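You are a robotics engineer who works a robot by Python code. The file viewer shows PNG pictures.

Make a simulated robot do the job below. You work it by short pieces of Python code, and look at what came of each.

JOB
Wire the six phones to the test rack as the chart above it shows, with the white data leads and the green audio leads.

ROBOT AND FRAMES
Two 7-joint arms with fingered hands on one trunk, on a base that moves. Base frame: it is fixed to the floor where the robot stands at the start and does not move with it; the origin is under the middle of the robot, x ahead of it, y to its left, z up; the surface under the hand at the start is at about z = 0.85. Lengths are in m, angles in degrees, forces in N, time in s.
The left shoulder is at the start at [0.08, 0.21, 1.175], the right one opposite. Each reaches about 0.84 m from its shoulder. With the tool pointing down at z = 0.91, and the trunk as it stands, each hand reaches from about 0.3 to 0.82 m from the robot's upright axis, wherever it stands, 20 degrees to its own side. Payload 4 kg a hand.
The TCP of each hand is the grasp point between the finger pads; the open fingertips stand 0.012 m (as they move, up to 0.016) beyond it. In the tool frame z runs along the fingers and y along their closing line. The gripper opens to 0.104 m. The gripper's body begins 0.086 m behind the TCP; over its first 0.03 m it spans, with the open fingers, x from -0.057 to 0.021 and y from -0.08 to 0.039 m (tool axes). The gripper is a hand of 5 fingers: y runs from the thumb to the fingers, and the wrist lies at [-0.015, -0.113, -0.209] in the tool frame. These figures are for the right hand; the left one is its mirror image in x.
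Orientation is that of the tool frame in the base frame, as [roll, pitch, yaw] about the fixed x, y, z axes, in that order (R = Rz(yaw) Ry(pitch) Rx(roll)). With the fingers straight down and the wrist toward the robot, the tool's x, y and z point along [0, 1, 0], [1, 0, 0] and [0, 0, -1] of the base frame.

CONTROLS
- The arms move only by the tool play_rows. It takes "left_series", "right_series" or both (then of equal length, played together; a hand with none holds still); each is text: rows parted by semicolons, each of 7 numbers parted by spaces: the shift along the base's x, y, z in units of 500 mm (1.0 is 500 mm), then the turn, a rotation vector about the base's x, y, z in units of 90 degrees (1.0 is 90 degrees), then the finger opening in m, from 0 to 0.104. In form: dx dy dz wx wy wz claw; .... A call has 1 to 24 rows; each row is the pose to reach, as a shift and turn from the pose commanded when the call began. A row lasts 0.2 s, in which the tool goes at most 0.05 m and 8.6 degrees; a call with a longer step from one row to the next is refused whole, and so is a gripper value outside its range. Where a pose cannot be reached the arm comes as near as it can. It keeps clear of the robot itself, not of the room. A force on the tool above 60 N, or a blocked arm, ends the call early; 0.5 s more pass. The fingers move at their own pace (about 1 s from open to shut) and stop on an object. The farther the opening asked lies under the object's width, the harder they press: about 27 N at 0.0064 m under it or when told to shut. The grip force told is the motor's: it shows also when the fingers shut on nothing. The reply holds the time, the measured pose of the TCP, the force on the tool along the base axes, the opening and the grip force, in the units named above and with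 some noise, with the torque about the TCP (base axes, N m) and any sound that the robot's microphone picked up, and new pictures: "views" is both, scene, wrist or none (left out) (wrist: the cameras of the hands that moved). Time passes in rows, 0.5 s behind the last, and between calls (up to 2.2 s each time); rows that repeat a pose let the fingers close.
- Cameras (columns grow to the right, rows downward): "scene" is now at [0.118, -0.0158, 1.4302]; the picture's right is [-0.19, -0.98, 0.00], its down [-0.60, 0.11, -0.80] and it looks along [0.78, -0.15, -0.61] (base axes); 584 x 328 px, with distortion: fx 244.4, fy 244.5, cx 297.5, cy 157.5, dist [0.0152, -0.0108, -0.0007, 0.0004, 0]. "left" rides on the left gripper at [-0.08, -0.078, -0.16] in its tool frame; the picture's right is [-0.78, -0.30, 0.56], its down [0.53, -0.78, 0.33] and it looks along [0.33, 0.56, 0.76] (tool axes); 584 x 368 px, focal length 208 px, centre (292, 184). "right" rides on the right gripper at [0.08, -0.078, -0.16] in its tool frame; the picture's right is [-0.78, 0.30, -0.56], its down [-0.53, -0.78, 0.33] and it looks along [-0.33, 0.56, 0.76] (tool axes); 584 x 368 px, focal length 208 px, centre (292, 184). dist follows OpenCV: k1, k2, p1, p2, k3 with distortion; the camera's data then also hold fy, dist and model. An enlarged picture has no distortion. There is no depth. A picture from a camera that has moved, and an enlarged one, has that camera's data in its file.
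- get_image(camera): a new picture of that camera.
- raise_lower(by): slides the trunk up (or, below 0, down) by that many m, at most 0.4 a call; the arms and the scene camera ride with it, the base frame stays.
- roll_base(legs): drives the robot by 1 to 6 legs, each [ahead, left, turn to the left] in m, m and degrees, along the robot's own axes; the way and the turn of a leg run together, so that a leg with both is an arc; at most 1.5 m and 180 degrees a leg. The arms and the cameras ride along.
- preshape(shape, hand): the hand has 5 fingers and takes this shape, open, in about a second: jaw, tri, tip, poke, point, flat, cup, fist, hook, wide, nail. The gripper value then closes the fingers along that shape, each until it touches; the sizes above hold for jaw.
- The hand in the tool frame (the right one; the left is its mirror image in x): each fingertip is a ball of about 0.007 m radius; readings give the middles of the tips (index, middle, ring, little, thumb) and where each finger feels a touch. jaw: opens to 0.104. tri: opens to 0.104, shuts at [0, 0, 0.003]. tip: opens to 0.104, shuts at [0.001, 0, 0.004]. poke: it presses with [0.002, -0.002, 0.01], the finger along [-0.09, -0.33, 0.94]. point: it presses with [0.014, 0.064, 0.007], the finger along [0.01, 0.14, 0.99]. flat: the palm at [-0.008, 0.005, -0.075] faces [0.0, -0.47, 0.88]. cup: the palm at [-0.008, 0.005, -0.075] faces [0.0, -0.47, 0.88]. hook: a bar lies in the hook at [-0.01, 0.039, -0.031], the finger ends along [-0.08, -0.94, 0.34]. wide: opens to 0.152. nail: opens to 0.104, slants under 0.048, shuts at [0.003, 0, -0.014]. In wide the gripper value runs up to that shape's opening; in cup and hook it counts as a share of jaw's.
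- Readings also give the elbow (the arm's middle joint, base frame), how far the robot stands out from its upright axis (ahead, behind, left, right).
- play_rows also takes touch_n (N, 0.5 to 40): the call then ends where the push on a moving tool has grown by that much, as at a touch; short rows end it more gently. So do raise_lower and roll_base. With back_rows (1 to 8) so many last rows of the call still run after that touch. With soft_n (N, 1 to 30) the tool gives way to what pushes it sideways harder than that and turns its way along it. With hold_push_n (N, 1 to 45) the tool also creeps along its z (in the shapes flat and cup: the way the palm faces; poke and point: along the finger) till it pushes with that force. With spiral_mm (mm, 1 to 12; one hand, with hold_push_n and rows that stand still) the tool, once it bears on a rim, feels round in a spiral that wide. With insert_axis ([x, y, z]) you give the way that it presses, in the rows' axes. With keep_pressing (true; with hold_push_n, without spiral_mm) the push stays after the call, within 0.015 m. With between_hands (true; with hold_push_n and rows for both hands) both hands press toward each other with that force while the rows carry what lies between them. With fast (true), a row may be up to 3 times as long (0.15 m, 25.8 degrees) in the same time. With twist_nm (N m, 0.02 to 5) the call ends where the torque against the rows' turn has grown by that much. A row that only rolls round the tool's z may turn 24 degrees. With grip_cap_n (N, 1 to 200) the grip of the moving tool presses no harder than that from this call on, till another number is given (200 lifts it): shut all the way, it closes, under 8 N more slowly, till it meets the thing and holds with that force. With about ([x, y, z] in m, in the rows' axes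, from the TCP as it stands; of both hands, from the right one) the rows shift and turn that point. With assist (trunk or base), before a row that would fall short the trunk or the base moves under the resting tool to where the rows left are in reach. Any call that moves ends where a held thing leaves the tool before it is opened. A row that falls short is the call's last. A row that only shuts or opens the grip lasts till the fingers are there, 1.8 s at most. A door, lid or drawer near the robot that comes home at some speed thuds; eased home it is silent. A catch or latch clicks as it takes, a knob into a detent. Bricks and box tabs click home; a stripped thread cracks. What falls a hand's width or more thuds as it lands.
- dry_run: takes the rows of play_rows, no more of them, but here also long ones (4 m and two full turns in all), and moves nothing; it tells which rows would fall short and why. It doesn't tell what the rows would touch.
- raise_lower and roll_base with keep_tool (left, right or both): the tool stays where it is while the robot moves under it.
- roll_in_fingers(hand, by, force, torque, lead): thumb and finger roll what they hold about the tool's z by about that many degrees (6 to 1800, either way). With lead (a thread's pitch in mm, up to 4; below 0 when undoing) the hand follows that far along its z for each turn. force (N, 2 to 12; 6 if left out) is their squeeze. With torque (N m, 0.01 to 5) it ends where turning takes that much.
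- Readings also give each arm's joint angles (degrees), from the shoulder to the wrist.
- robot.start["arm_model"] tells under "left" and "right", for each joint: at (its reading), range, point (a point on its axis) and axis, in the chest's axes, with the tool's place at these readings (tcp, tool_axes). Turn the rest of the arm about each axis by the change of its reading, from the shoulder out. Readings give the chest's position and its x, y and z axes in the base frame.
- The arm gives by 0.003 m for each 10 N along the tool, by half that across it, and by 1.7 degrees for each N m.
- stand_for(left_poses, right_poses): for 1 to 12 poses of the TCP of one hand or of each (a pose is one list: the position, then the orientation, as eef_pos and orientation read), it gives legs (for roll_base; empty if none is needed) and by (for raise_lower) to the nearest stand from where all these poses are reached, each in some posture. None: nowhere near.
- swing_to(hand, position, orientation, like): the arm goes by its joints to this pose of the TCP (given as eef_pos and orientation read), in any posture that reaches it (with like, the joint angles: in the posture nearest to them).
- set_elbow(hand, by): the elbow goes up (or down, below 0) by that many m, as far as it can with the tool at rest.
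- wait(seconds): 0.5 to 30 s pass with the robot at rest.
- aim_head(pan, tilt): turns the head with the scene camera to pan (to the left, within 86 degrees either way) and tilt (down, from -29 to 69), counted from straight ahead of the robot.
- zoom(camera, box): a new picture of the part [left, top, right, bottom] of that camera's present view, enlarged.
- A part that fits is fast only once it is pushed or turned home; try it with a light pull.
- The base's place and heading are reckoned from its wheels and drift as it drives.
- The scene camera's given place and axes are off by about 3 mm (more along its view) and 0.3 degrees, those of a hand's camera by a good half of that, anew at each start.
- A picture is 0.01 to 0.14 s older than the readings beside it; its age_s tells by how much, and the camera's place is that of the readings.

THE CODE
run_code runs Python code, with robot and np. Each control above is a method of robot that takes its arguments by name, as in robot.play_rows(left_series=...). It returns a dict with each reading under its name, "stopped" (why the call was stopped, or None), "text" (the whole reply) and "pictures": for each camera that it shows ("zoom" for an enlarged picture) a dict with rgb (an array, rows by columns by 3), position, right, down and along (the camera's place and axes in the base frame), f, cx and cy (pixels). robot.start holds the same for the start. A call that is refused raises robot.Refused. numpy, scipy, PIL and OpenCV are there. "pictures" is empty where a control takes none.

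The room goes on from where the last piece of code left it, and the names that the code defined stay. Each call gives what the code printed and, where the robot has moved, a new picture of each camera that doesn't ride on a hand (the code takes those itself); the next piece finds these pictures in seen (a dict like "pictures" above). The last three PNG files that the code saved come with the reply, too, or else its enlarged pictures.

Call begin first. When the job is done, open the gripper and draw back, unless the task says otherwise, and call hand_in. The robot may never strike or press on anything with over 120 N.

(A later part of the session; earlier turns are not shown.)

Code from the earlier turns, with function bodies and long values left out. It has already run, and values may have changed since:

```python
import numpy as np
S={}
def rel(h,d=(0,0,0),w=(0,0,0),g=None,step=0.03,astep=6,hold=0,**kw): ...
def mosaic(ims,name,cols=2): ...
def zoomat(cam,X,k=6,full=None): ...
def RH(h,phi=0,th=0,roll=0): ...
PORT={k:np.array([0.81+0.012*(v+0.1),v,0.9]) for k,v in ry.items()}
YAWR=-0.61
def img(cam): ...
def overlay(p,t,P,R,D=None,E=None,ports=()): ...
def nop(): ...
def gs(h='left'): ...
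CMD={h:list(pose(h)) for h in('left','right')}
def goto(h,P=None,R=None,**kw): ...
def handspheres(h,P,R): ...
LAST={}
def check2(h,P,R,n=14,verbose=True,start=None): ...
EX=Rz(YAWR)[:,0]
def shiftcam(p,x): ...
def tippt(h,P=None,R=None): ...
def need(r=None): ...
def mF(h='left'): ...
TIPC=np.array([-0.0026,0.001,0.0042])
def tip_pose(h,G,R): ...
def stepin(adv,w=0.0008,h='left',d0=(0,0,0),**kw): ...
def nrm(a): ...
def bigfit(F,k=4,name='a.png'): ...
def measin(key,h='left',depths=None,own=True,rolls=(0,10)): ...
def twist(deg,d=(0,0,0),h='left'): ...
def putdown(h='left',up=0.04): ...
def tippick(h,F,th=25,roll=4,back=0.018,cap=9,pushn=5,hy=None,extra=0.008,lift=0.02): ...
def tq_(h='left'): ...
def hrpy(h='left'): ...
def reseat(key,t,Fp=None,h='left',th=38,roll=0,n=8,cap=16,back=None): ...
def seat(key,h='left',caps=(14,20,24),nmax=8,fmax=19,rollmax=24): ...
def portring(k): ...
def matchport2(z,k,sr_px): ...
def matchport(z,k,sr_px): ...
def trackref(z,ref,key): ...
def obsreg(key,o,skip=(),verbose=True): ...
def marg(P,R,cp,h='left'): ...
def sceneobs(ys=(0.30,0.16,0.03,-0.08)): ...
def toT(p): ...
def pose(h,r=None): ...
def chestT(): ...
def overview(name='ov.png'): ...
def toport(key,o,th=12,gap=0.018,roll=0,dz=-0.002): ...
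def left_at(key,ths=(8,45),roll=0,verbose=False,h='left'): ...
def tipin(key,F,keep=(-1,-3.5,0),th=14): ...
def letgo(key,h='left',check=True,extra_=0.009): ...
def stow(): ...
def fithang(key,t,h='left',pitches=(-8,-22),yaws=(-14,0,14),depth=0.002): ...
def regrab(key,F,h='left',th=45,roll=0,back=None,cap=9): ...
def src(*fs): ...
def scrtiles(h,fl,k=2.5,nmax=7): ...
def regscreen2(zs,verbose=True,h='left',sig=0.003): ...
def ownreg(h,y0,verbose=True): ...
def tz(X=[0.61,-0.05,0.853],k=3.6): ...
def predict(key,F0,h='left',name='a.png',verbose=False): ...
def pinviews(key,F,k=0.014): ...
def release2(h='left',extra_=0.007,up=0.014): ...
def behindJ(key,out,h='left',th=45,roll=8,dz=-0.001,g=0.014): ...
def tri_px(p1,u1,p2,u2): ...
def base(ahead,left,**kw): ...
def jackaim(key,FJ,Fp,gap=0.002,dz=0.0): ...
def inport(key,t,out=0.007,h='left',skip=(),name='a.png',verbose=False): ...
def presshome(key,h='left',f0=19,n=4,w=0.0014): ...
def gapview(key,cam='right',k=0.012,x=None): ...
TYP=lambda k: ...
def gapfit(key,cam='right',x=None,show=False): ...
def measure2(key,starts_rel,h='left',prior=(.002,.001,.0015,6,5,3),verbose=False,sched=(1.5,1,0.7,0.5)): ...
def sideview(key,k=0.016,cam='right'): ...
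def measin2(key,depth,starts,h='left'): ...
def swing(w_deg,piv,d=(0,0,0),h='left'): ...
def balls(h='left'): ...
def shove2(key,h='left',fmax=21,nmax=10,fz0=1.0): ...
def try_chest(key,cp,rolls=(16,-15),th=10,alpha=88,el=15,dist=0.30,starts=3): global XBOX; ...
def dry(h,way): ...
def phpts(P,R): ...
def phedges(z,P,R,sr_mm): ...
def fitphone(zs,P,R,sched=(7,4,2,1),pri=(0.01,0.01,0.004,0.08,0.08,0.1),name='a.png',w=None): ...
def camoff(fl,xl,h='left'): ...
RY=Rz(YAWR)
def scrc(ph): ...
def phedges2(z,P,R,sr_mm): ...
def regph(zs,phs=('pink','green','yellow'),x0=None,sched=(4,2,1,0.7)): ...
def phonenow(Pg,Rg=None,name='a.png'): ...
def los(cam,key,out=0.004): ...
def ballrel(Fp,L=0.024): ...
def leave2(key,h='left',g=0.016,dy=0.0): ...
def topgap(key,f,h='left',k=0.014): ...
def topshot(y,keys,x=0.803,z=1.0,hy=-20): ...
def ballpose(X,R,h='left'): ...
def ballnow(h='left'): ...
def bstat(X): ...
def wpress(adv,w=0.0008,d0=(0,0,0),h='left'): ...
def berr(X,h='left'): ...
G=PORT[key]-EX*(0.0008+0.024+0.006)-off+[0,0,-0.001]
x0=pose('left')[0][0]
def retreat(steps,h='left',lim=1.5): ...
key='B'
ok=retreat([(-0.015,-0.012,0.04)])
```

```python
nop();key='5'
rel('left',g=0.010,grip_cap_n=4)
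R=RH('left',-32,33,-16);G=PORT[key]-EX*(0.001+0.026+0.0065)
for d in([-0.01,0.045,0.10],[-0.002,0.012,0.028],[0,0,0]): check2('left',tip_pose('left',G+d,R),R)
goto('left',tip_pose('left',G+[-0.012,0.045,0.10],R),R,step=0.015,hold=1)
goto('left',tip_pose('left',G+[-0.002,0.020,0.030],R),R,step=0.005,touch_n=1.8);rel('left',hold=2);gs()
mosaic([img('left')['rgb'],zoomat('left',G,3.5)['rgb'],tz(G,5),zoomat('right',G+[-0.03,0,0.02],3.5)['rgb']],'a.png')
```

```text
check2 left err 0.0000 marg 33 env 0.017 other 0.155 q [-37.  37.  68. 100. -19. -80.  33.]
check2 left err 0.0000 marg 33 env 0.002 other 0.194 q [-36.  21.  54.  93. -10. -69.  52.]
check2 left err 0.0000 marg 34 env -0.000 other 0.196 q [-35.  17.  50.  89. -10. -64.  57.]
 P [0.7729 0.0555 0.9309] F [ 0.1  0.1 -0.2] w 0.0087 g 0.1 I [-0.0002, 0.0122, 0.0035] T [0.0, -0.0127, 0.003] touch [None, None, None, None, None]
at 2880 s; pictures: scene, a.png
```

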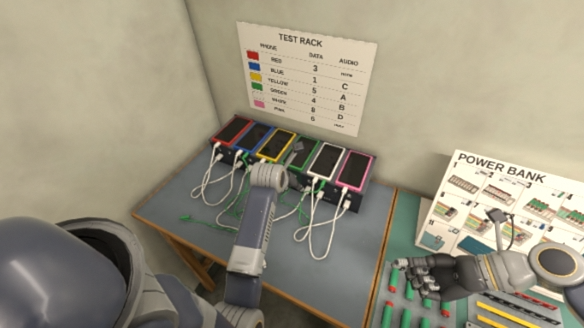

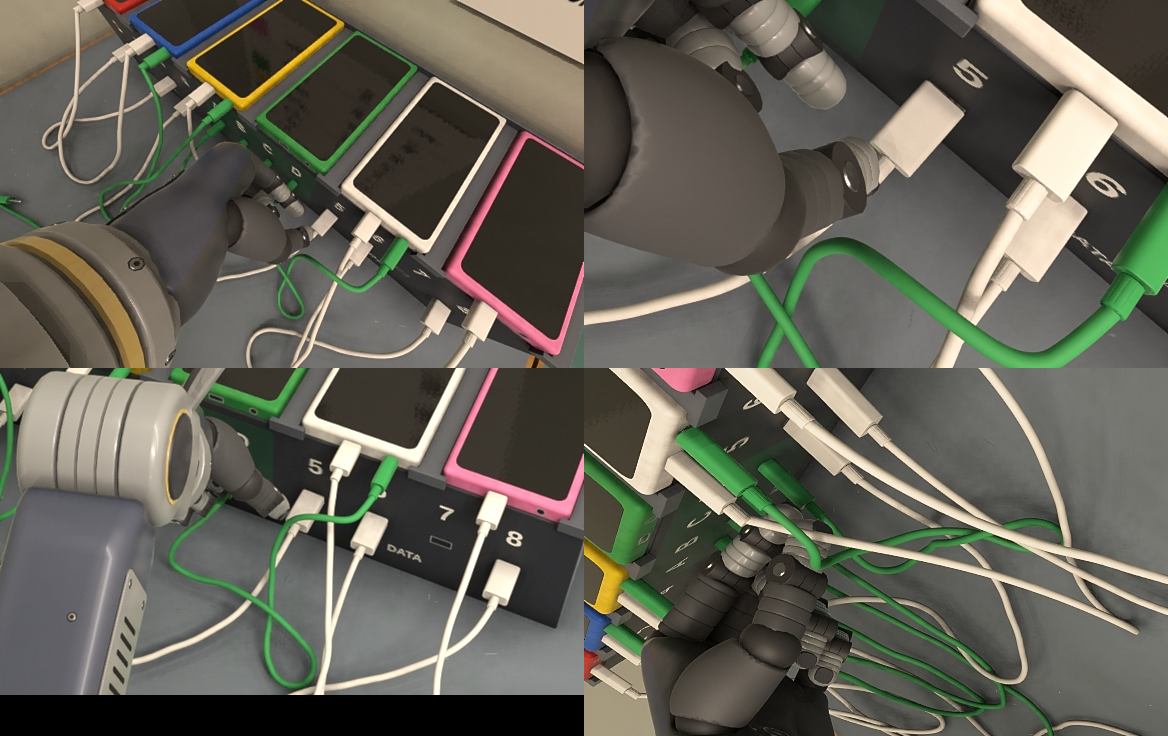

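```python
nop();key='5'
fl,xl=ownreg('left',0.03);off=camoff(fl,xl);print(off)
G=PORT[key]-EX*(0.001+0.026+0.012)-off+[0,0.0005,-0.0005]
goto('left',tip_pose('left',G+[0,0.003,0.013],R),R,step=0.003,touch_n=2.2);need()
goto('left',tip_pose('left',G,R),R,step=0.002,touch_n=2.5);rel('left',hold=2);gs();i0=zoomat('left',G+[0.01,0,0],5)['rgb']
rel('left',g=0,hold=3,grip_cap_n=10);gs()
fl,xl=ownreg('left',0.03);off=camoff(fl,xl)
Fq=dict(P=PORT[key]-EX*0.001,R=RY,off=off+CMD['left'][0]-pose('left')[0]);ballrel(Fq,0.026)
mosaic([i0,zoomat('left',G+[0.01,0,0],5)['rgb'],tz(G+[0,0,0.01],6),zoomat('right',G+[-0.01,0,0.02],4.5)['rgb']],'a.png')
```

```text
reg [-0.9 -0.9 -0.9  0.5  1.4 -1.5] 7:0.04 greenC:0.04 greenJ:0.08
[ 0.001  -0.0016 -0.0003]
 P [0.7692 0.0381 0.9001] F [0.2 0.3 0.2] w 0.0112 g 0.1 I [-0.0002, 0.0122, 0.0035] T [-0.0001, -0.0123, 0.0019] touch [None, None, None, None, None]
 P [0.7689 0.0359 0.9009] F [-0.2  0.5  0.3] w 0.0 g 9.8 I [-0.0018, 0.0013, 0.0031] T [0.0008, -0.0058, 0.0047] touch [None, None, None, None, None]
reg [-1.9 -1.3  0.1  0.3  1.5 -1.7] 7:0.04 greenC:0.04 greenJ:0.07
index [-13.5  -0.5   1.2] thumb [-18.6  -6.3   0.5]
at 2887 s; pictures: scene, a.png
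```

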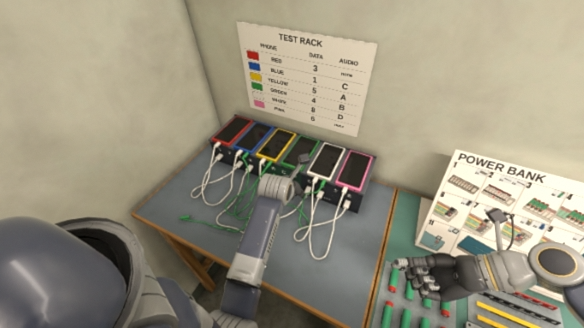

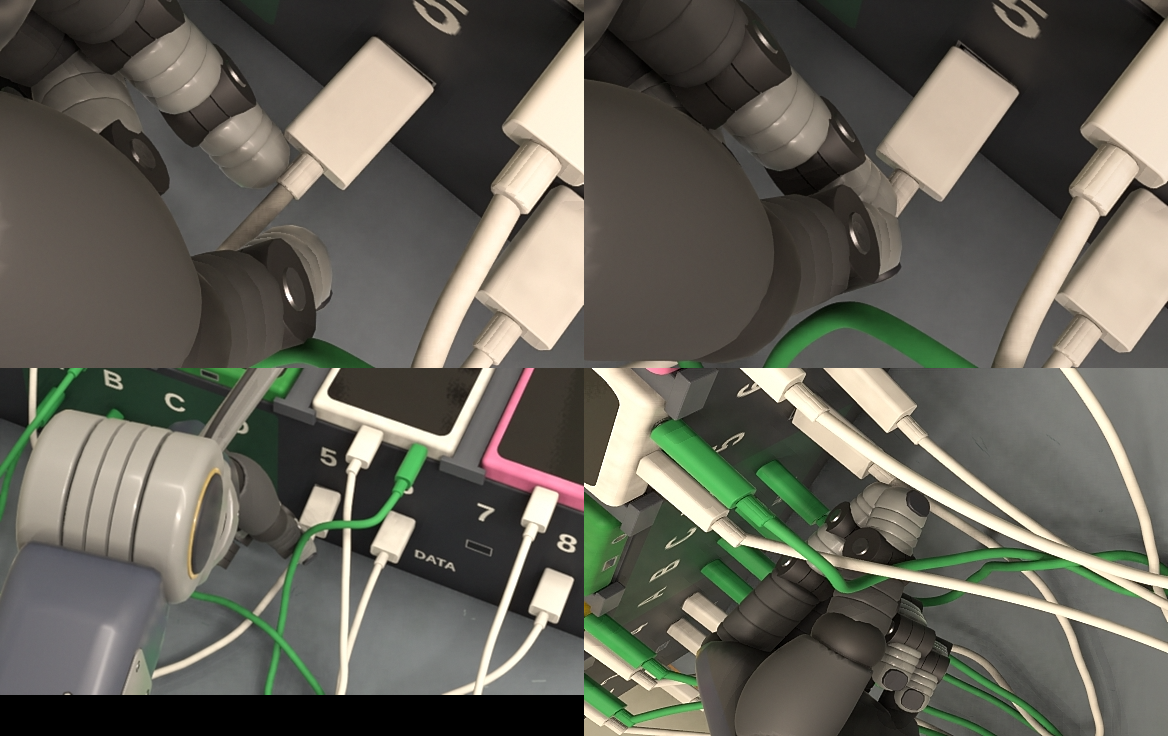

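```python
nop();key='5'
rel('left',g=0.006,hold=2);rel('left',(0.0045,0.002,-0.0008),step=0.001,touch_n=3);rel('left',g=0,hold=3,grip_cap_n=10);gs()
fl,xl=ownreg('left',0.03,False);off=camoff(fl,xl);Fq['off']=off+CMD['left'][0]-pose('left')[0];ballrel(Fq,0.026);x0=pose('left')[0][0]
for i in range(7):
    wpress(0.002,w=0.0008);F_=mF('left')
    if -F_[0]>14 or abs(F_[2])>5 or abs(F_[1])>5 or pose('left')[0][0]-x0>0.008: break
gs();Fq['off']=off;ballrel(Fq,0.026);mosaic([zoomat('left',G+[0.02,0,0],6)['rgb'],zoomat('right',G+[0.005,0,0.01],5)['rgb']],'a.png')
```

```text
P [0.7723 0.0391 0.8998] F [-2.9  0.6  0.5] w 0.0 g 10.1 I [-0.0025, 0.0017, 0.0034] T [0.0018, -0.0037, 0.0039] touch [None, None, None, None, None]
reg [-1.5 -1.  -0.8  0.6  1.4 -1.3] 7:0.04 greenC:0.06 greenJ:0.09
index [-8.8  2.9 -0.8] thumb [-14.7  -0.3  -2. ]
  F [-5.4  0.2  0.8] ball [0.7777 0.0381 0.8986] t None  
  F [-9.3  0.6  0.8] ball [0.778  0.0387 0.8984] t None  
  F [-13.1   0.7   1.3] ball [0.7768 0.0376 0.8986] t None  
  F [-4.9 -0.6  1.8] ball [0.7814 0.0331 0.9045] t None  
 P [0.7809 0.0385 0.9012] F [-4.9 -0.6  1.8] w 0.0 g 9.9 I [-0.0039, -0.0051, 0.0002] T [0.0077, -0.0033, 0.0031] touch [None, None, None, None, None]
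index [-2.2 -3.4  6.4] thumb [-9.4  0.3 -2.6]
at 2896 s; pictures: scene, a.png
```

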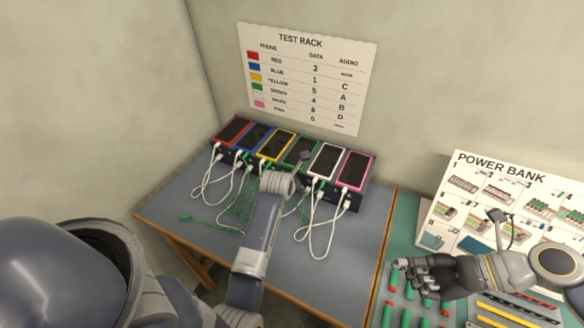

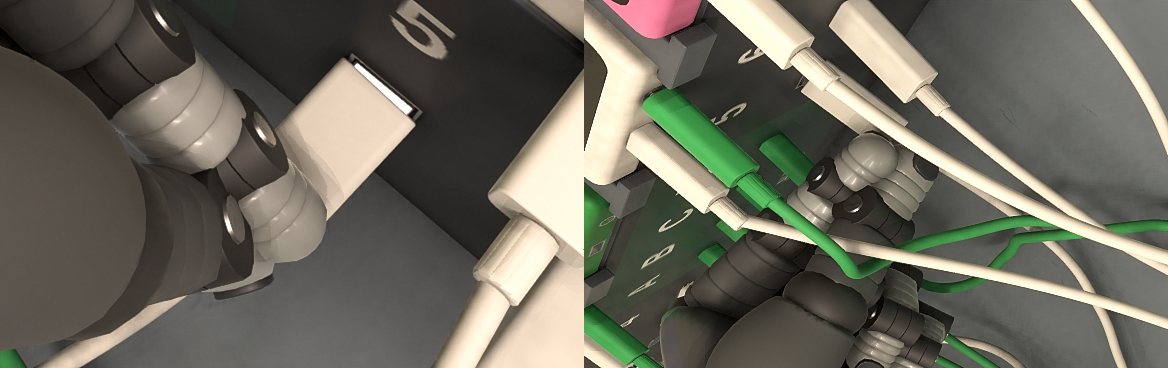

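```python
nop();key='5'
rel('left',(-0.003,0,0.003),step=0.002,hold=2);gs();rel('left',(-0.003,0,0.001),g=0.011,hold=3);CMD['left']=list(pose('left'));gs()
ok=retreat([(-0.002,0,0.005),(0,0.006,0.012),(-0.004,0.01,0.012)]);print(ok)
Fp=inport(key,'A',0.0015,name=None);bigfit(Fp)
f,LAST['xl']=ownreg('left',0.03,False);mosaic([topgap('5',f),topgap('6',f),topgap('D',f)],'b.png',cols=3)
```

```text
P [0.7789 0.038  0.9029] F [-1.5 -0.   1. ] w 0.0 g 10.5 I [-0.004, -0.0034, 0.0006] T [0.0073, -0.0012, 0.0033] touch [None, None, None, None, None]
 P [0.7756 0.0378 0.9056] F [-1.1 -0.8  2.3] w 0.0108 g 0.0 I [-0.0003, 0.0098, 0.0034] T [-0.0006, -0.0144, 0.0026] touch [[0.0006, 0.0102, 0.0107], None, None, None, None]
   [0.7736 0.0388 0.9092] F [ 0.3  0.6 -0.1] [[0.0, 0.0108, 0.0099]]
   [0.7725 0.0454 0.921 ] F [0.1 0.3 0.3] []
   [0.7708 0.0541 0.9328] F [ 0.1  0.2 -0.2] []
True
reg [ 0.6  0.8  0.2 -0.2 -1.3  0.9] 7:0.04 greenC:0.02 pinkJ:0.01
reg [-1.5 -1.4 -1.4 -0.1  1.4 -0.8] 7:0.03 greenC:0.06 greenJ:0.07
  inport 5: face-port mm [-1.72 -0.47  0.16] rpy [ 0.2 -5.7 -2. ] n [94, 95] [143, 140, 139] off [-0.6 -1.2 -3.2]
reg [-1.5 -1.5 -1.4 -0.1  1.3 -0.7] 7:0.02 greenC:0.05 greenJ:0.07
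at 2907 s; pictures: scene, a.png, b.png
```

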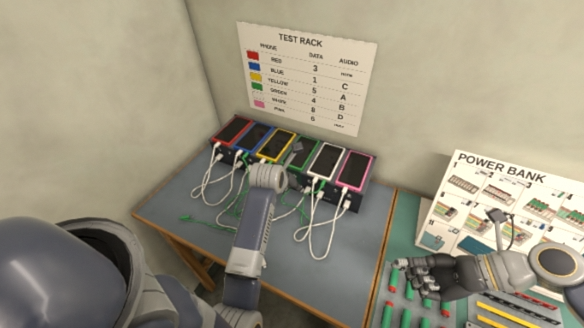

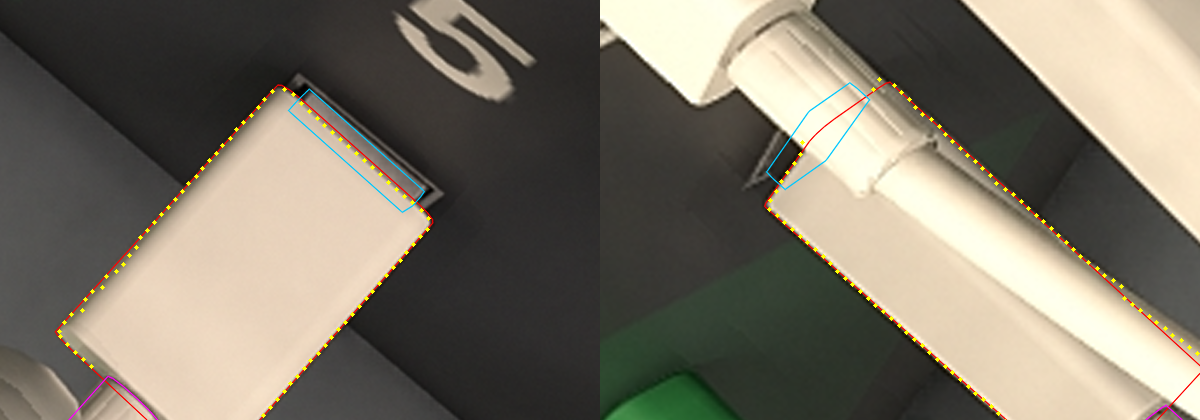

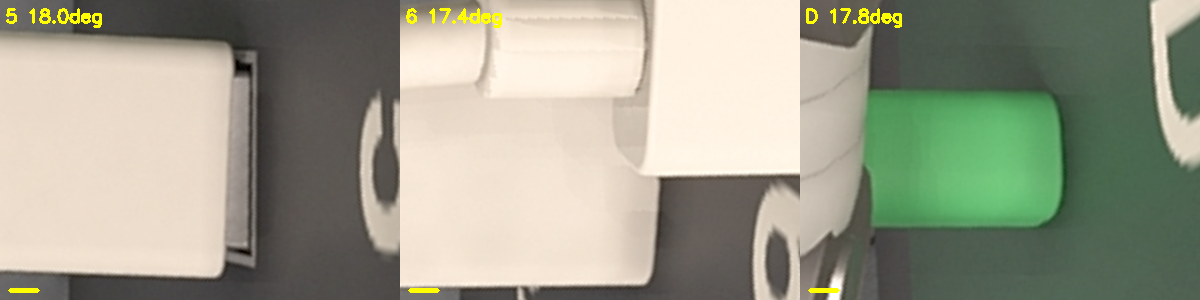

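```python
nop();key='5'
ok=retreat([(-0.008,0.02,0.04),(-0.005,0.01,0.03)])
R=RH('left',5,42,-28);G=Fp['P']-Fp['R'][:,0]*(0.026+0.0075);print(G)
for d in([-0.015,0.04,0.10],[-0.002,0.022,0.028],[0,0,0]): check2('left',tip_pose('left',G+d,R),R)
P=tip_pose('left',G,R);C,r=handspheres('left',P,R);print(np.c_[C,r].round(3))
goto('left',tip_pose('left',G+[-0.015,0.04,0.10],R),R,step=0.015,hold=1)
goto('left',tip_pose('left',G+[0,0.026,0.030],R),R,step=0.005,touch_n=1.8);rel('left',hold=2);gs()
mosaic([img('left')['rgb'],zoomat('left',G,3.5)['rgb'],tz(G,5),zoomat('right',G+[-0.03,0,0.02],3.5)['rgb']],'a.png')
```

```text
[0.7623 0.0736 0.9731] F [-0.1 -0.  -0. ] []
   [0.7567 0.0837 1.003 ] F [0.2 0.2 0.1] []
[0.7753 0.0349 0.8948]
check2 left err 0.0000 marg 31 env 0.040 other 0.191 q [-48.  25.  61. 104. -29. -79.  97.]
check2 left err 0.0000 marg 32 env 0.023 other 0.187 q [-45.  16.  53.  93. -27. -69. 110.]
check2 left err 0.0000 marg 32 env 0.021 other 0.168 q [-48.  15.  51.  88. -29. -65. 117.]
[[0.771 0.044 0.889 0.012]
 [0.773 0.021 0.902 0.012]
 [0.746 0.064 0.903 0.016]
 [0.752 0.018 0.929 0.014]
 [0.717 0.049 0.901 0.028]
 [0.703 0.069 0.931 0.035]
 [0.721 0.025 0.962 0.02 ]
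 [0.685 0.043 0.969 0.04 ]
 [0.667 0.016 1.008 0.042]
 [0.641 0.002 1.048 0.045]
 [0.722 0.042 1.085 0.03 ]
 [0.69  0.027 1.066 0.02 ]]
 P [0.7704 0.0601 0.9257] F [-0.2 -0.1  0.1] w 0.0102 g 0.1 I [-0.0006, 0.0124, 0.0041] T [0.0003, -0.014, 0.0032] touch [None, None, None, None, None]
at 2922 s; pictures: scene, a.png
```

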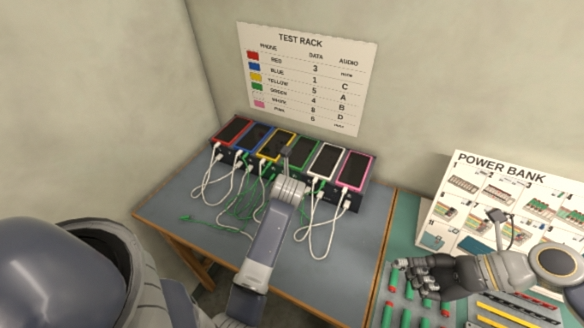

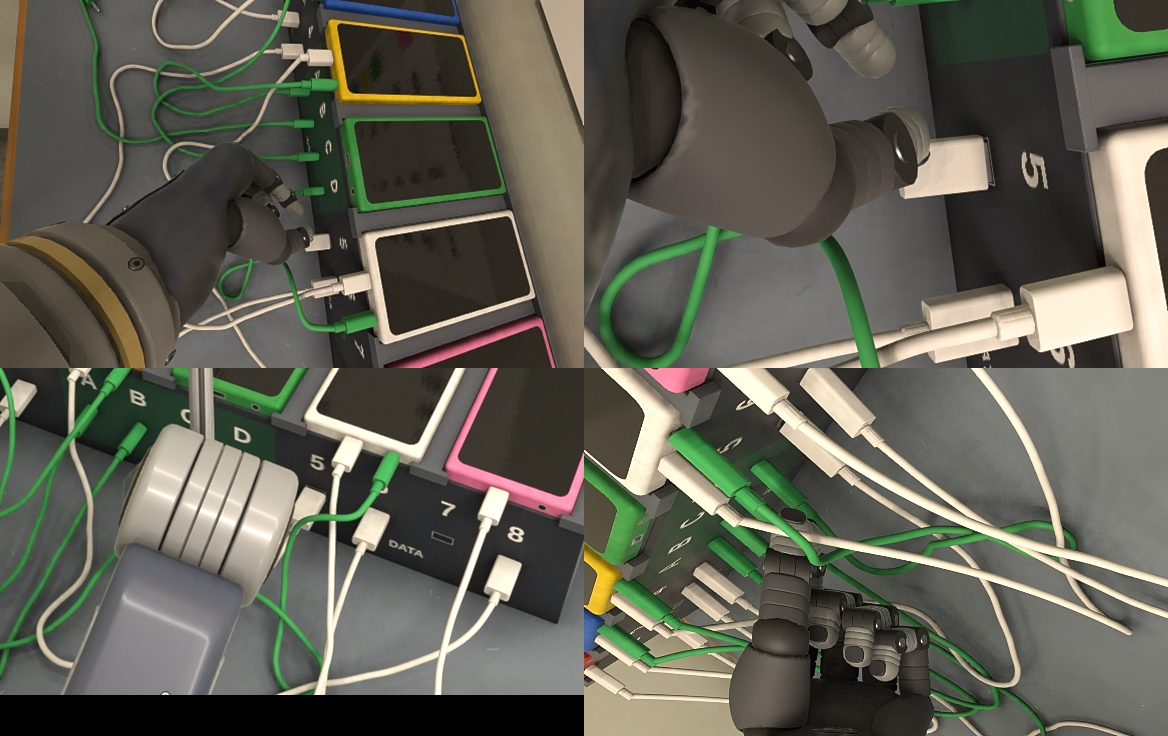

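```python
nop();key='5'
fl,xl=ownreg('left',0.03);off=camoff(fl,xl);print(off)
G=Fp['P']-Fp['R'][:,0]*(0.026+0.0075)-off
goto('left',tip_pose('left',G+[-0.001,0.007,0.013],R),R,step=0.003,touch_n=2.5);need()
goto('left',tip_pose('left',G,R),R,step=0.002,touch_n=2.5);rel('left',hold=2);gs();i0=zoomat('left',G+[0.01,0,0],5)['rgb']
rel('left',g=0,hold=3,grip_cap_n=10);gs()
fl,xl=ownreg('left',0.03,False);off=camoff(fl,xl)
Fq=dict(Fp,off=off+CMD['left'][0]-pose('left')[0]);ballrel(Fq,0.026)
mosaic([i0,zoomat('left',G+[0.01,0,0],5)['rgb'],zoomat('left',G+[-0.01,-0.02,0.03],2)['rgb'],zoomat('right',G+[-0.01,0,0.02],4.5)['rgb']],'a.png')
```

```text
reg [-0.  -3.   0.2 -1.2 -0.  -0.2] greenC:0.04 greenJ:0.05
[-0.0002 -0.0035 -0.0006]
 P [0.771  0.0396 0.8958] F [-0.   0.3  0.2] w 0.0101 g 0.0 I [-0.0006, 0.0124, 0.0041] T [-0.0004, -0.0139, 0.0024] touch [None, None, None, None, None]
 P [0.7705 0.0397 0.8959] F [-0.8  0.2  0.6] w 0.0 g 5.0 I [-0.0017, 0.0055, 0.0056] T [0.0003, -0.0094, 0.0044] touch [None, None, None, None, [-0.0065, -0.0101, 0.0098]]
reg [ 0.3 -2.3 -1.1  1.5  1.3 -2.9] 7:0.05 greenJ:0.06
index [-7.6  6.9 -6.1] thumb [-8.6 -6.6  0.5]
at 2928 s; pictures: scene, a.png
```

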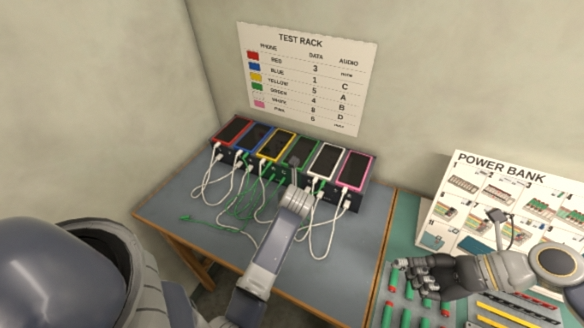

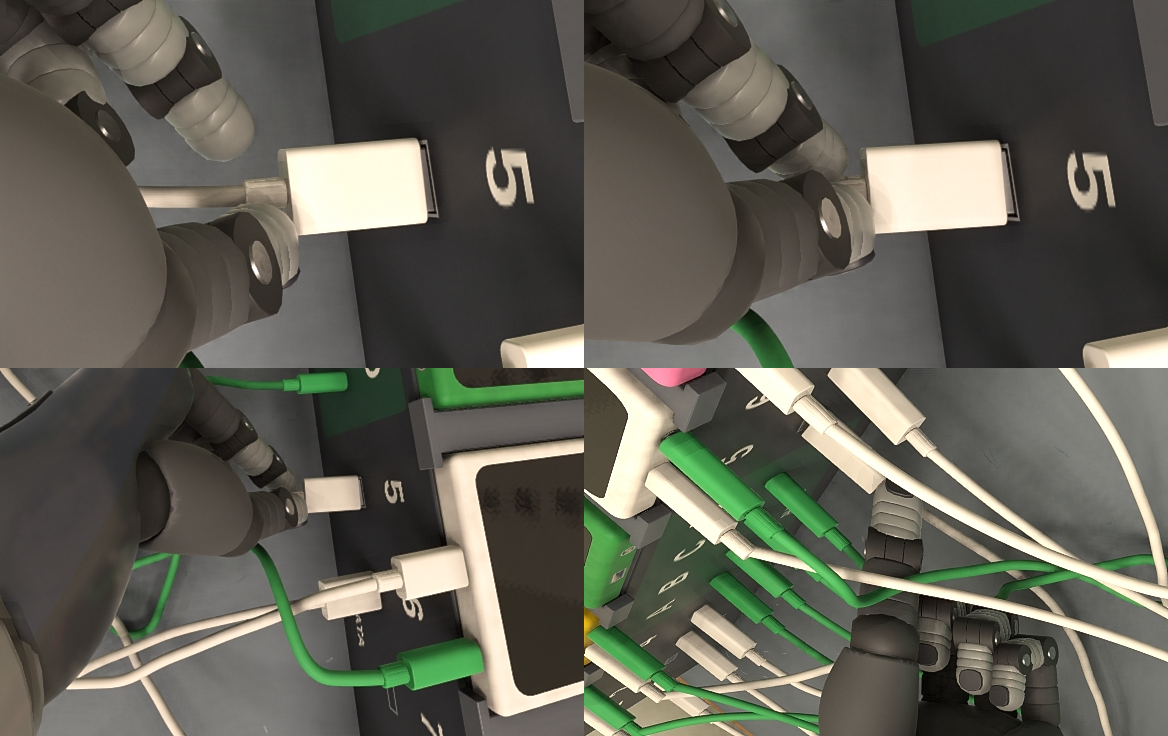

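```python
nop();key='5'
rel('left',g=0.005,hold=2)
swing((12,0,0),tippt('left'),d=(0,0,0.002))
rel('left',g=0,hold=3,grip_cap_n=12);gs()
rel('left',(0.0005,0,0.0025),step=0.001,hold=3);gs()
Fp=inport(key,'A',0.0015,name=None);Fq=dict(Fp,off=Fp['off']+CMD['left'][0]-pose('left')[0]);ballrel(Fq,0.026)
mosaic([overlay(p,'A',Fp['P'],Fp['R'],Fp['D'],e) for p,e in zip(Fp['views'],Fp['E'])]+[zoomat('left',G+[-0.01,-0.02,0.03],2)['rgb'],zoomat('right',G+[-0.01,0,0.02],4.5)['rgb']],'a.png')
```

```text
swing F [0.2 0.9 0.2] 
 P [0.7709 0.0378 0.8995] F [-0.3  0.2  0.9] w 0.0001 g 10.2 I [-0.0035, 0.0022, 0.0041] T [0.0008, -0.0042, 0.0027] touch [None, None, None, None, None]
 P [0.7706 0.0388 0.901 ] F [ 0.4 -0.   1.4] w 0.0001 g 12.3 I [-0.0034, 0.0011, 0.0037] T [0.0032, -0.0029, 0.0032] touch [None, None, None, None, None]
reg [ 0.9 -3.  -0.1 -0.8  0.  -1.3] 7:0.01 greenJ:0.02
  inport 5: face-port mm [-1.43 -0.18 -0.28] rpy [ -1.4 -11.1  -3.5] n [84, 87] [147, 147, 142] off [ 0.3 -1.6 -0.8]
index [-7.   1.4  7.6] thumb [-11.7  -4.    4.8]
at 2936 s; pictures: scene, a.png
```

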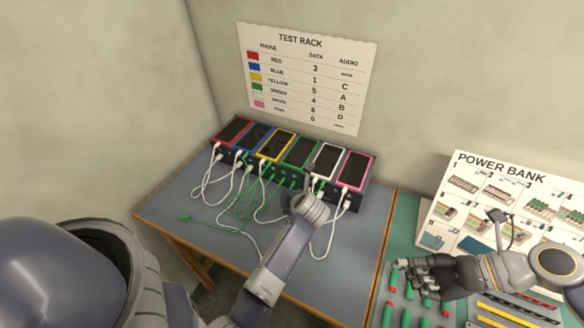

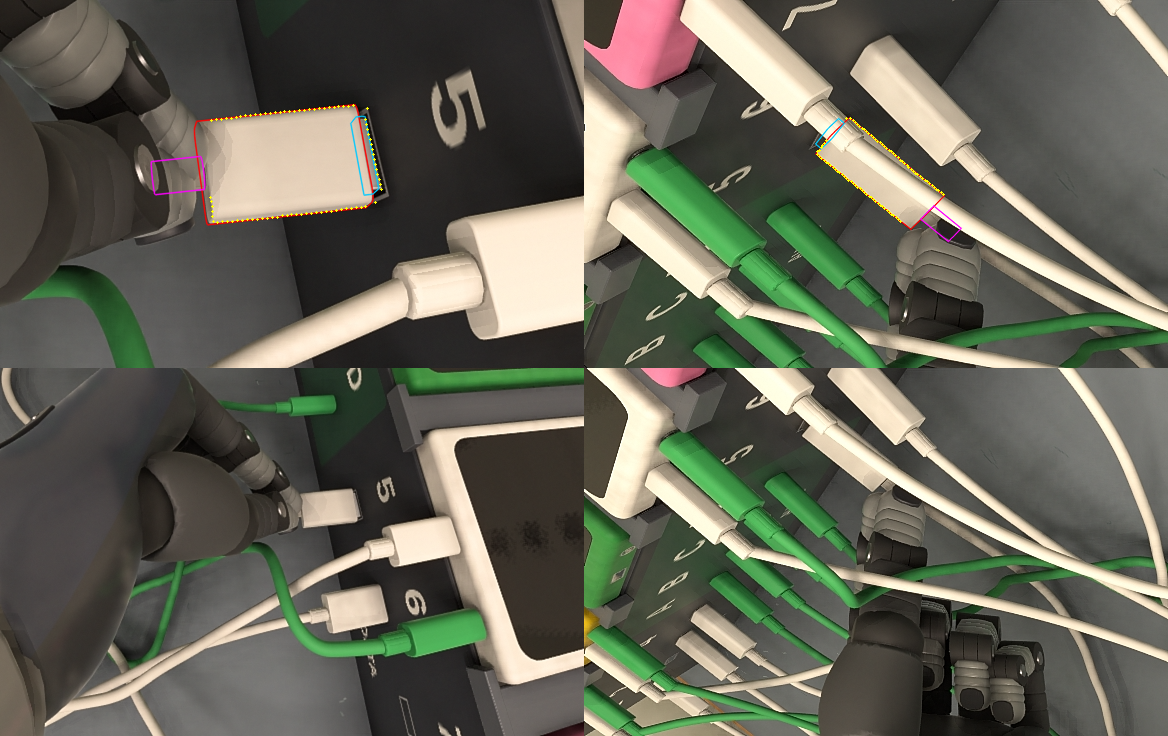

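```python
nop();key='5'
rel('left',(-0.002,0,0.006),g=0.010,step=0.002,hold=2);gs()
rel('left',(0,0.004,0.008),g=0.022,step=0.003,hold=2);gs()
R=RH('left',YAWR,42,-9);goto('left',tip_pose('left',tippt('left')+[0.008,0,0],R),R,step=0.003,astep=2,touch_n=2.5);rel('left',hold=2);gs()
Fp=inport(key,'A',0.0015,name=None)
mosaic([overlay(p,'A',Fp['P'],Fp['R'],Fp['D'],e) for p,e in zip(Fp['views'],Fp['E'])]+[zoomat('left',G+[-0.01,-0.02,0.03],2)['rgb'],zoomat('right',G+[-0.01,0,0.02],4.5)['rgb']],'a.png')
```

```text
P [0.7695 0.0379 0.9078] F [-0.   0.3 -0.3] w 0.0106 g 0.0 I [-0.0007, 0.011, 0.0054] T [0.0003, -0.015, 0.003] touch [None, None, None, None, None]
 P [0.7688 0.042  0.914 ] F [ 0.1  0.3 -0.6] w 0.0266 g 0.1 I [0.0001, 0.0176, 0.0044] T [-0.0006, -0.0202, 0.0019] touch [None, None, None, None, None]
 P [0.776  0.0404 0.9122] F [ 0.5  0.5 -0.2] w 0.0252 g 0.0 I [0.0001, 0.0176, 0.0044] T [0.0013, -0.0193, 0.0013] touch [None, None, None, None, None]
reg [-0.1 -2.7 -0.9 -0.5  0.6 -1.2] 7:0.02 greenC:0.02 greenJ:0.05
  inport 5: face-port mm [-1.62 -0.26  0.2 ] rpy [ 0.6 -7.1 -3.8] n [80, 81] [126, 126, 125] off [ 0.6 -2.1 -3.3]
at 2943 s; pictures: scene, a.png
```

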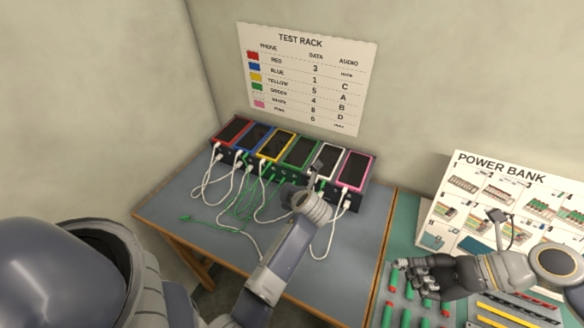

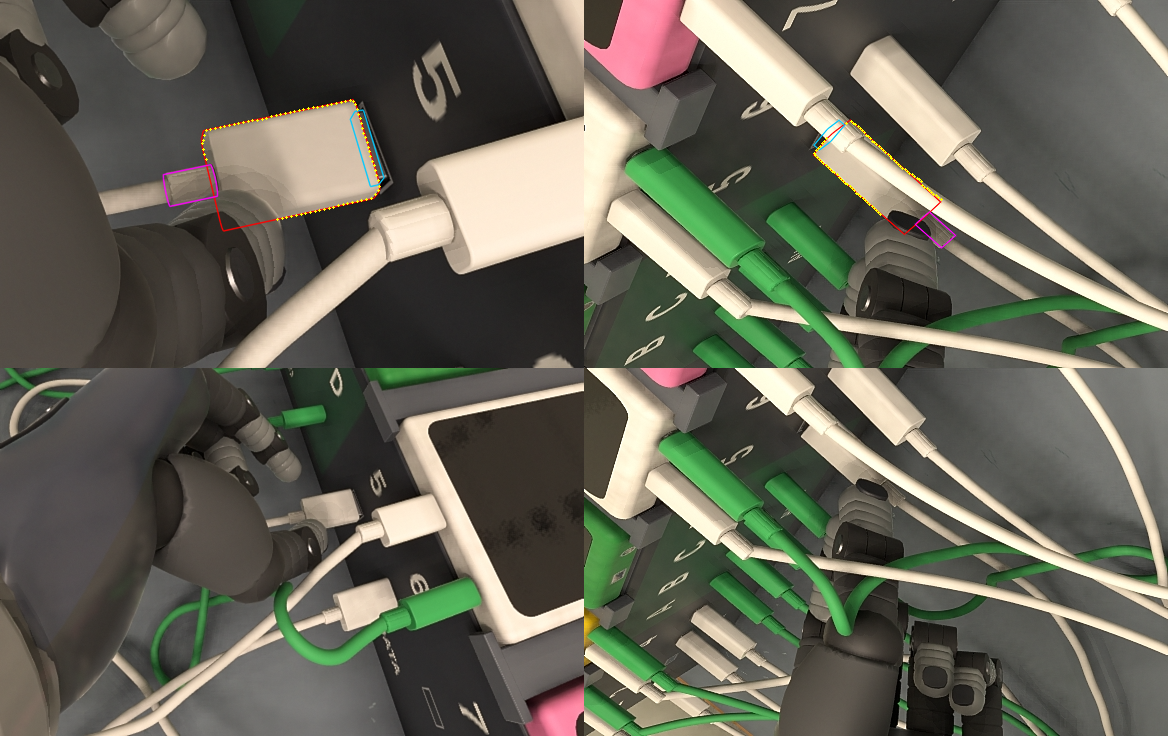

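```python
nop();key='5';back=0.0185
G=Fp['P']-Fp['R'][:,0]*back;G0=PORT[key]-EX*back;G0[0]=G[0]
goto('left',tip_pose('left',G-Fp['off']+[-0.001,0.0015,0.009],R),R,step=0.003,touch_n=3);need()
goto('left',tip_pose('left',G-Fp['off'],R),R,step=0.002,touch_n=3);rel('left',hold=2);gs()
rel('left',g=0,hold=3,grip_cap_n=12);gs()
rel('left',(G0-G)*0.9,step=0.001,hold=2,grip_cap_n=16);gs()
Fp=inport(key,'A',0.0015,name=None)
mosaic([overlay(p,'A',Fp['P'],Fp['R'],Fp['D'],e) for p,e in zip(Fp['views'],Fp['E'])]+[zoomat('left',G+[-0.01,-0.02,0.03],2)['rgb'],zoomat('right',G+[-0.01,0,0.02],4.5)['rgb']],'a.png')
```

```text
P [0.7846 0.0363 0.8997] F [-0.5  0.5  0.2] w 0.0229 g 0.0 I [0.0001, 0.0176, 0.0044] T [-0.0005, -0.0189, 0.0027] touch [None, None, None, None, None]
 P [0.7845 0.036  0.8999] F [-0.7  0.   0.4] w 0.0089 g 5.5 I [-0.0002, 0.013, 0.005] T [-0.0004, -0.0137, 0.0029] touch [[0.0001, 0.0081, 0.0045], None, None, None, [-0.0004, -0.0085, 0.0038]]
 P [0.786  0.0366 0.9011] F [ 0.8 -0.5 -0.1] w 0.0082 g 7.0 I [0.0004, 0.0126, 0.0038] T [-0.0003, -0.0133, 0.003] touch [[0.0001, 0.0079, 0.005], None, None, None, [0.0002, -0.0072, 0.0051]]
reg [-0.3 -2.4 -1.2  0.2  1.1 -1.8] 7:0.04 greenC:0.03 greenJ:0.07
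  inport 5: face-port mm [-1.6   0.03  0.05] rpy [ 0.5 -5.9 -3.5] n [62, 48] [89, 87, 87] off [ 0.6 -1.5 -2.7]
at 2950 s; pictures: scene, a.png
```

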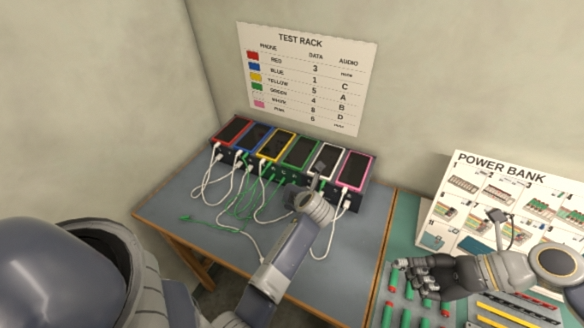

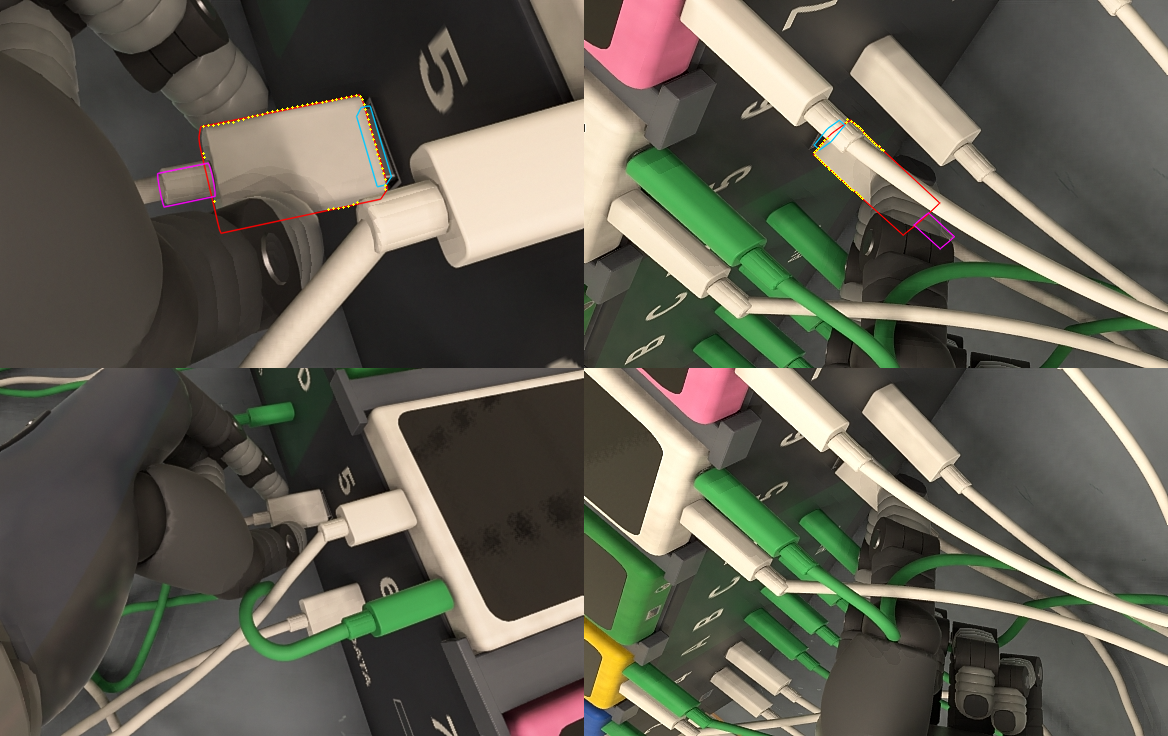

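```python
nop();key='5'
rel('left',(0,-0.0009,0.0017),g=0,step=0.001,hold=4,grip_cap_n=18);gs()
snap=False
for i in range(6):
    r=stepin(0.002,w=0.0006,grip_cap_n=20 if i<2 else 24);snap|=bool(r.get('heard'))
    if -mF('left')[0]>13 or r['stopped'] or np.abs(mF('left')[1:]).max()>5: break
gs();Fp=inport(key,'A',0.0008,name=None)
mosaic([overlay(p,'A',Fp['P'],Fp['R'],Fp['D'],e) for p,e in zip(Fp['views'],Fp['E'])]+[zoomat('left',PORT[key]-EX*0.01,6)['rgb']],'a.png')
```

```text
P [0.7852 0.0355 0.9015] F [ 0.3  0.7 -1.1] w 0.0076 g 8.3 I [0.0002, 0.0129, 0.0052] T [-0.0003, -0.0133, 0.003] touch [[0.0002, 0.0081, 0.0046], None, None, None, [0.0006, -0.0087, 0.0055]]
  F [-0.4  1.1  2.8] g 7.0 T [0.0026, -0.0061, 0.0042]  stopped in row 7 (left hand): the held thing left the tool; the commanded pose is now the measured one
 P [0.7868 0.0345 0.9057] F [-0.4  1.1  2.8] w 0.0 g 7.0 I [-0.0023, 0.0062, 0.0052] T [0.0026, -0.0061, 0.0042] touch [[0.001, 0.0042, 0.0078], None, None, None, None]
reg [-0.9 -2.6 -1.2 -0.6  0.9 -0.9] 7:0.02 greenC:0.03 greenJ:0.05
  inport 5: face-port mm [-2.36 -1.02 -0.52] rpy [ -2.5 -13.3   1.3] n [36, 64] [89, 79, 77] off [-1.  -2.8 -1.3]
at 2953 s; pictures: scene, a.png
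```

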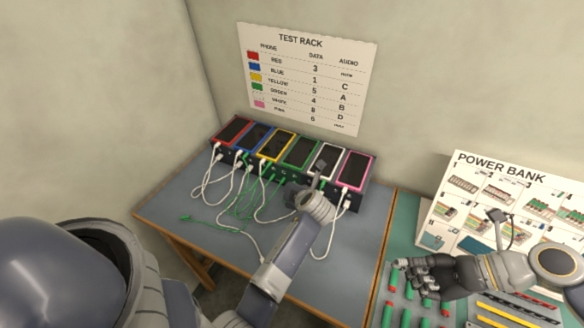

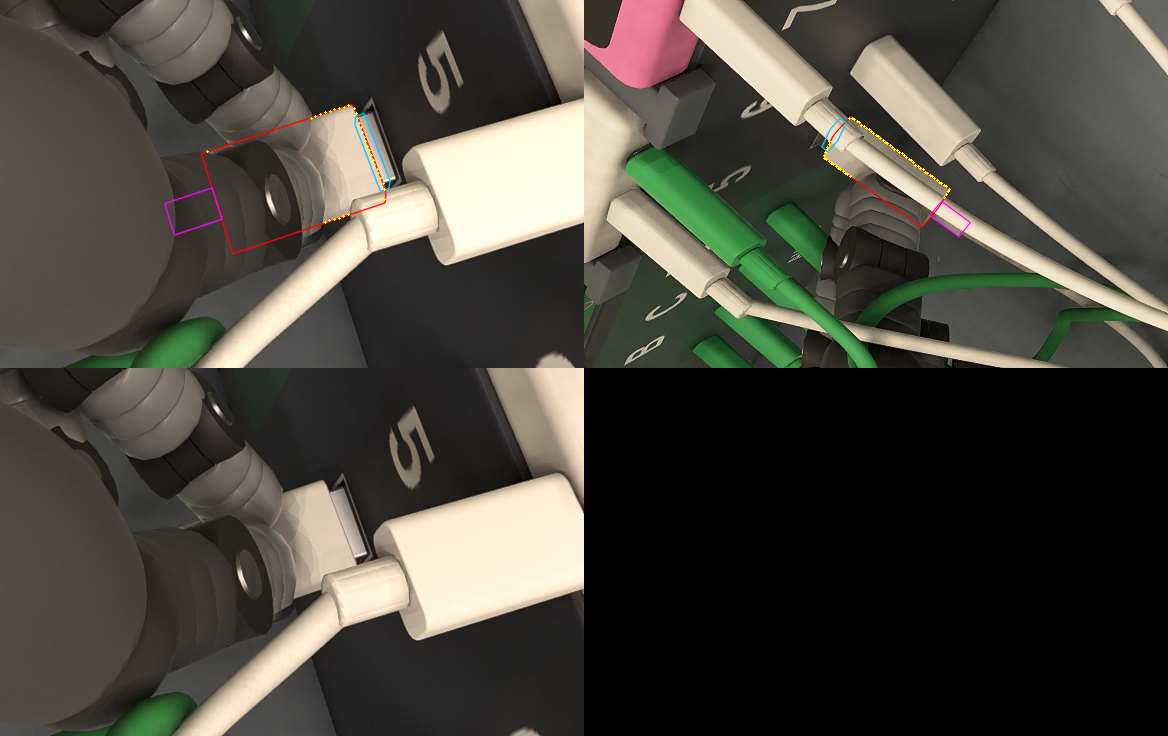

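```python
nop();key='5'
rel('left',(-0.001,0.001,0.007),g=0.010,step=0.002,hold=2);gs();rel('left',(-0.002,0.001,0.003),g=0.024,hold=2);gs()
R=RH('left',YAWR,42,-1);goto('left',tip_pose('left',tippt('left'),R),R,step=0.003,astep=2,touch_n=3);rel('left',hold=2);gs()
Fp=inport(key,'A',0.002,name=None);print(TIPC);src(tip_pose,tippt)
mosaic([overlay(p,'A',Fp['P'],Fp['R'],Fp['D'],e) for p,e in zip(Fp['views'],Fp['E'])]+[zoomat('left',G+[-0.01,-0.02,0.03],2)['rgb'],zoomat('right',G+[-0.01,0,0.02],4.5)['rgb']],'a.png')
```

```text
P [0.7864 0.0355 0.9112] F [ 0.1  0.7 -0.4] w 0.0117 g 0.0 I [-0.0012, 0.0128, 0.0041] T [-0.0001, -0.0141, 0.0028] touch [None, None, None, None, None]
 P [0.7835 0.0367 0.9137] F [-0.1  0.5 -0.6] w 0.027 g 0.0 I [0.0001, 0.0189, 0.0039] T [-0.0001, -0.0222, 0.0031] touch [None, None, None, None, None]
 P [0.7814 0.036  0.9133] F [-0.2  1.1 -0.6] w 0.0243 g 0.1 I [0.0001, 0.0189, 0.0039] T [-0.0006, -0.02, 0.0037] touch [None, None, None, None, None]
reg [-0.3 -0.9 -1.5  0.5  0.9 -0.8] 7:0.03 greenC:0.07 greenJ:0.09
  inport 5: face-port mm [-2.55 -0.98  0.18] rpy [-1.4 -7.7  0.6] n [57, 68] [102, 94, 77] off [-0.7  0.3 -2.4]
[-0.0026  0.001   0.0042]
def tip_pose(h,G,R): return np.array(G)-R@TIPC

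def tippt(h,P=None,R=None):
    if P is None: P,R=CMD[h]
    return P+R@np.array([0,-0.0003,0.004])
at 2958 s; pictures: scene, a.png
```

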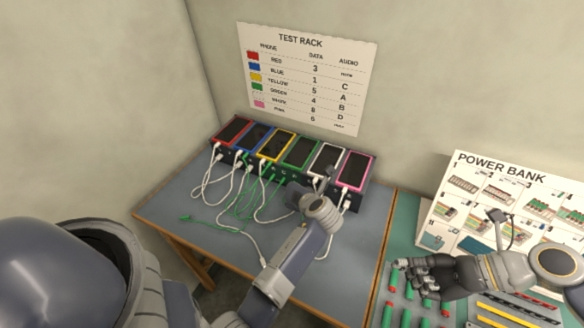

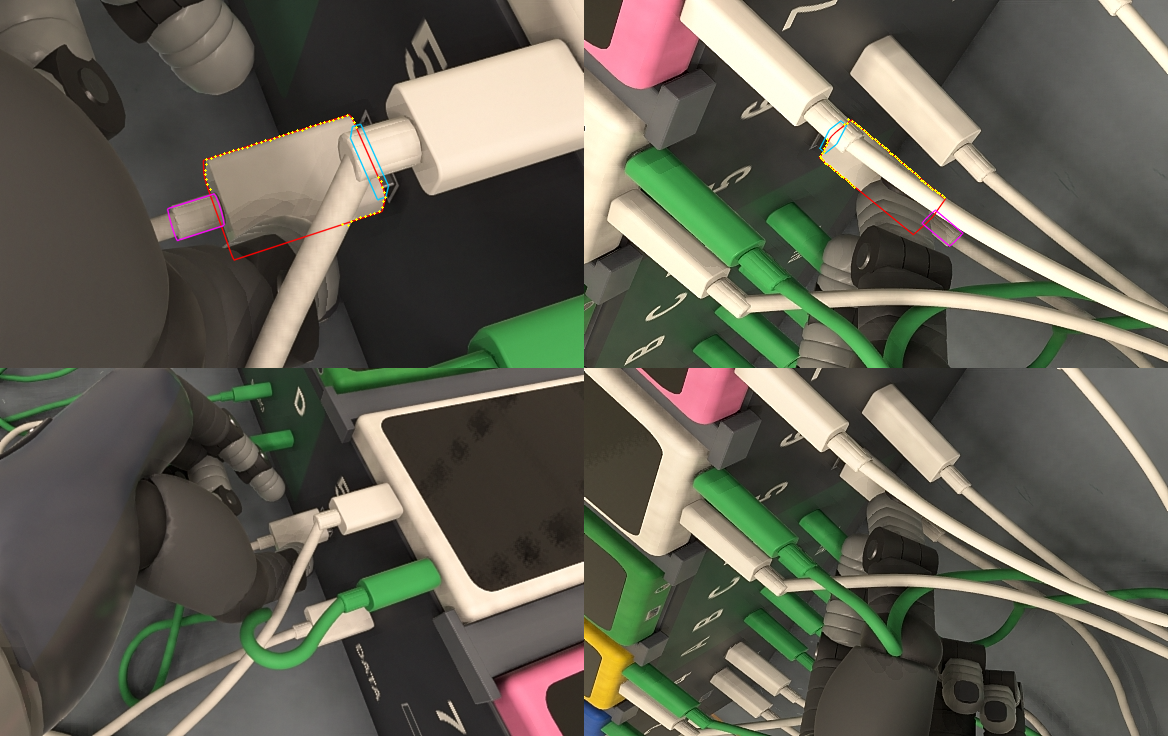

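```python
nop();key='5';back=0.0185
off=np.array([-0.0003,-0.0012,-0.0015])
G=Fp['P']-Fp['R'][:,0]*back+[0,0,-0.0012];G0=PORT[key]-EX*back;G0[0]=G[0]
goto('left',tip_pose('left',G-off+[-0.001,0.0005,0.008],R),R,step=0.003,touch_n=3);need()
goto('left',tip_pose('left',G-off,R),R,step=0.002,touch_n=3);rel('left',hold=2);gs()
def normals(n=4,h='left'):
    A=[];B=[];Rm=pose(h)[1]
    for i in range(n):
        rel(h,hold=1);t=S.get(h+'_touch') or [None]*5;ft=np.array(S[h+'_fingertips'])
        if t[0]: A.append(np.array(t[0])-ft[0])
        if t[4]: B.append(np.array(t[4])-ft[4])
    print('  index n',(Rm@np.mean(A,0)*1000).round(1) if A else None,'thumb n',(Rm@np.mean(B,0)*1000).round(1) if B else None,'g',S[h+'_grasp_force'],'F',mF(h).round(1))
rel('left',g=0,hold=4,grip_cap_n=6);gs();normals()
mosaic([zoomat('left',G,5)['rgb'],zoomat('right',G,6)['rgb']],'a.png')
```

```text
P [0.7858 0.0339 0.8963] F [-0.1  0.6  0.5] w 0.0241 g 0.1 I [0.0001, 0.0189, 0.0039] T [-0.0003, -0.0184, 0.0025] touch [None, None, None, None, None]
 P [0.7855 0.034  0.8962] F [-0.5  0.6  0.3] w 0.0097 g 6.0 I [-0.0015, 0.0127, 0.004] T [-0.0003, -0.0133, 0.0029] touch [[-0.0013, 0.0086, 0.0039], None, None, None, [0.0004, -0.008, 0.0033]]
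  index n [-0.3 -4.8 -0.7] thumb n [-0.2  5.4 -0.4] g 5.6 F [-1.3  0.5 -0.1]
at 2966 s; pictures: scene, a.png
```

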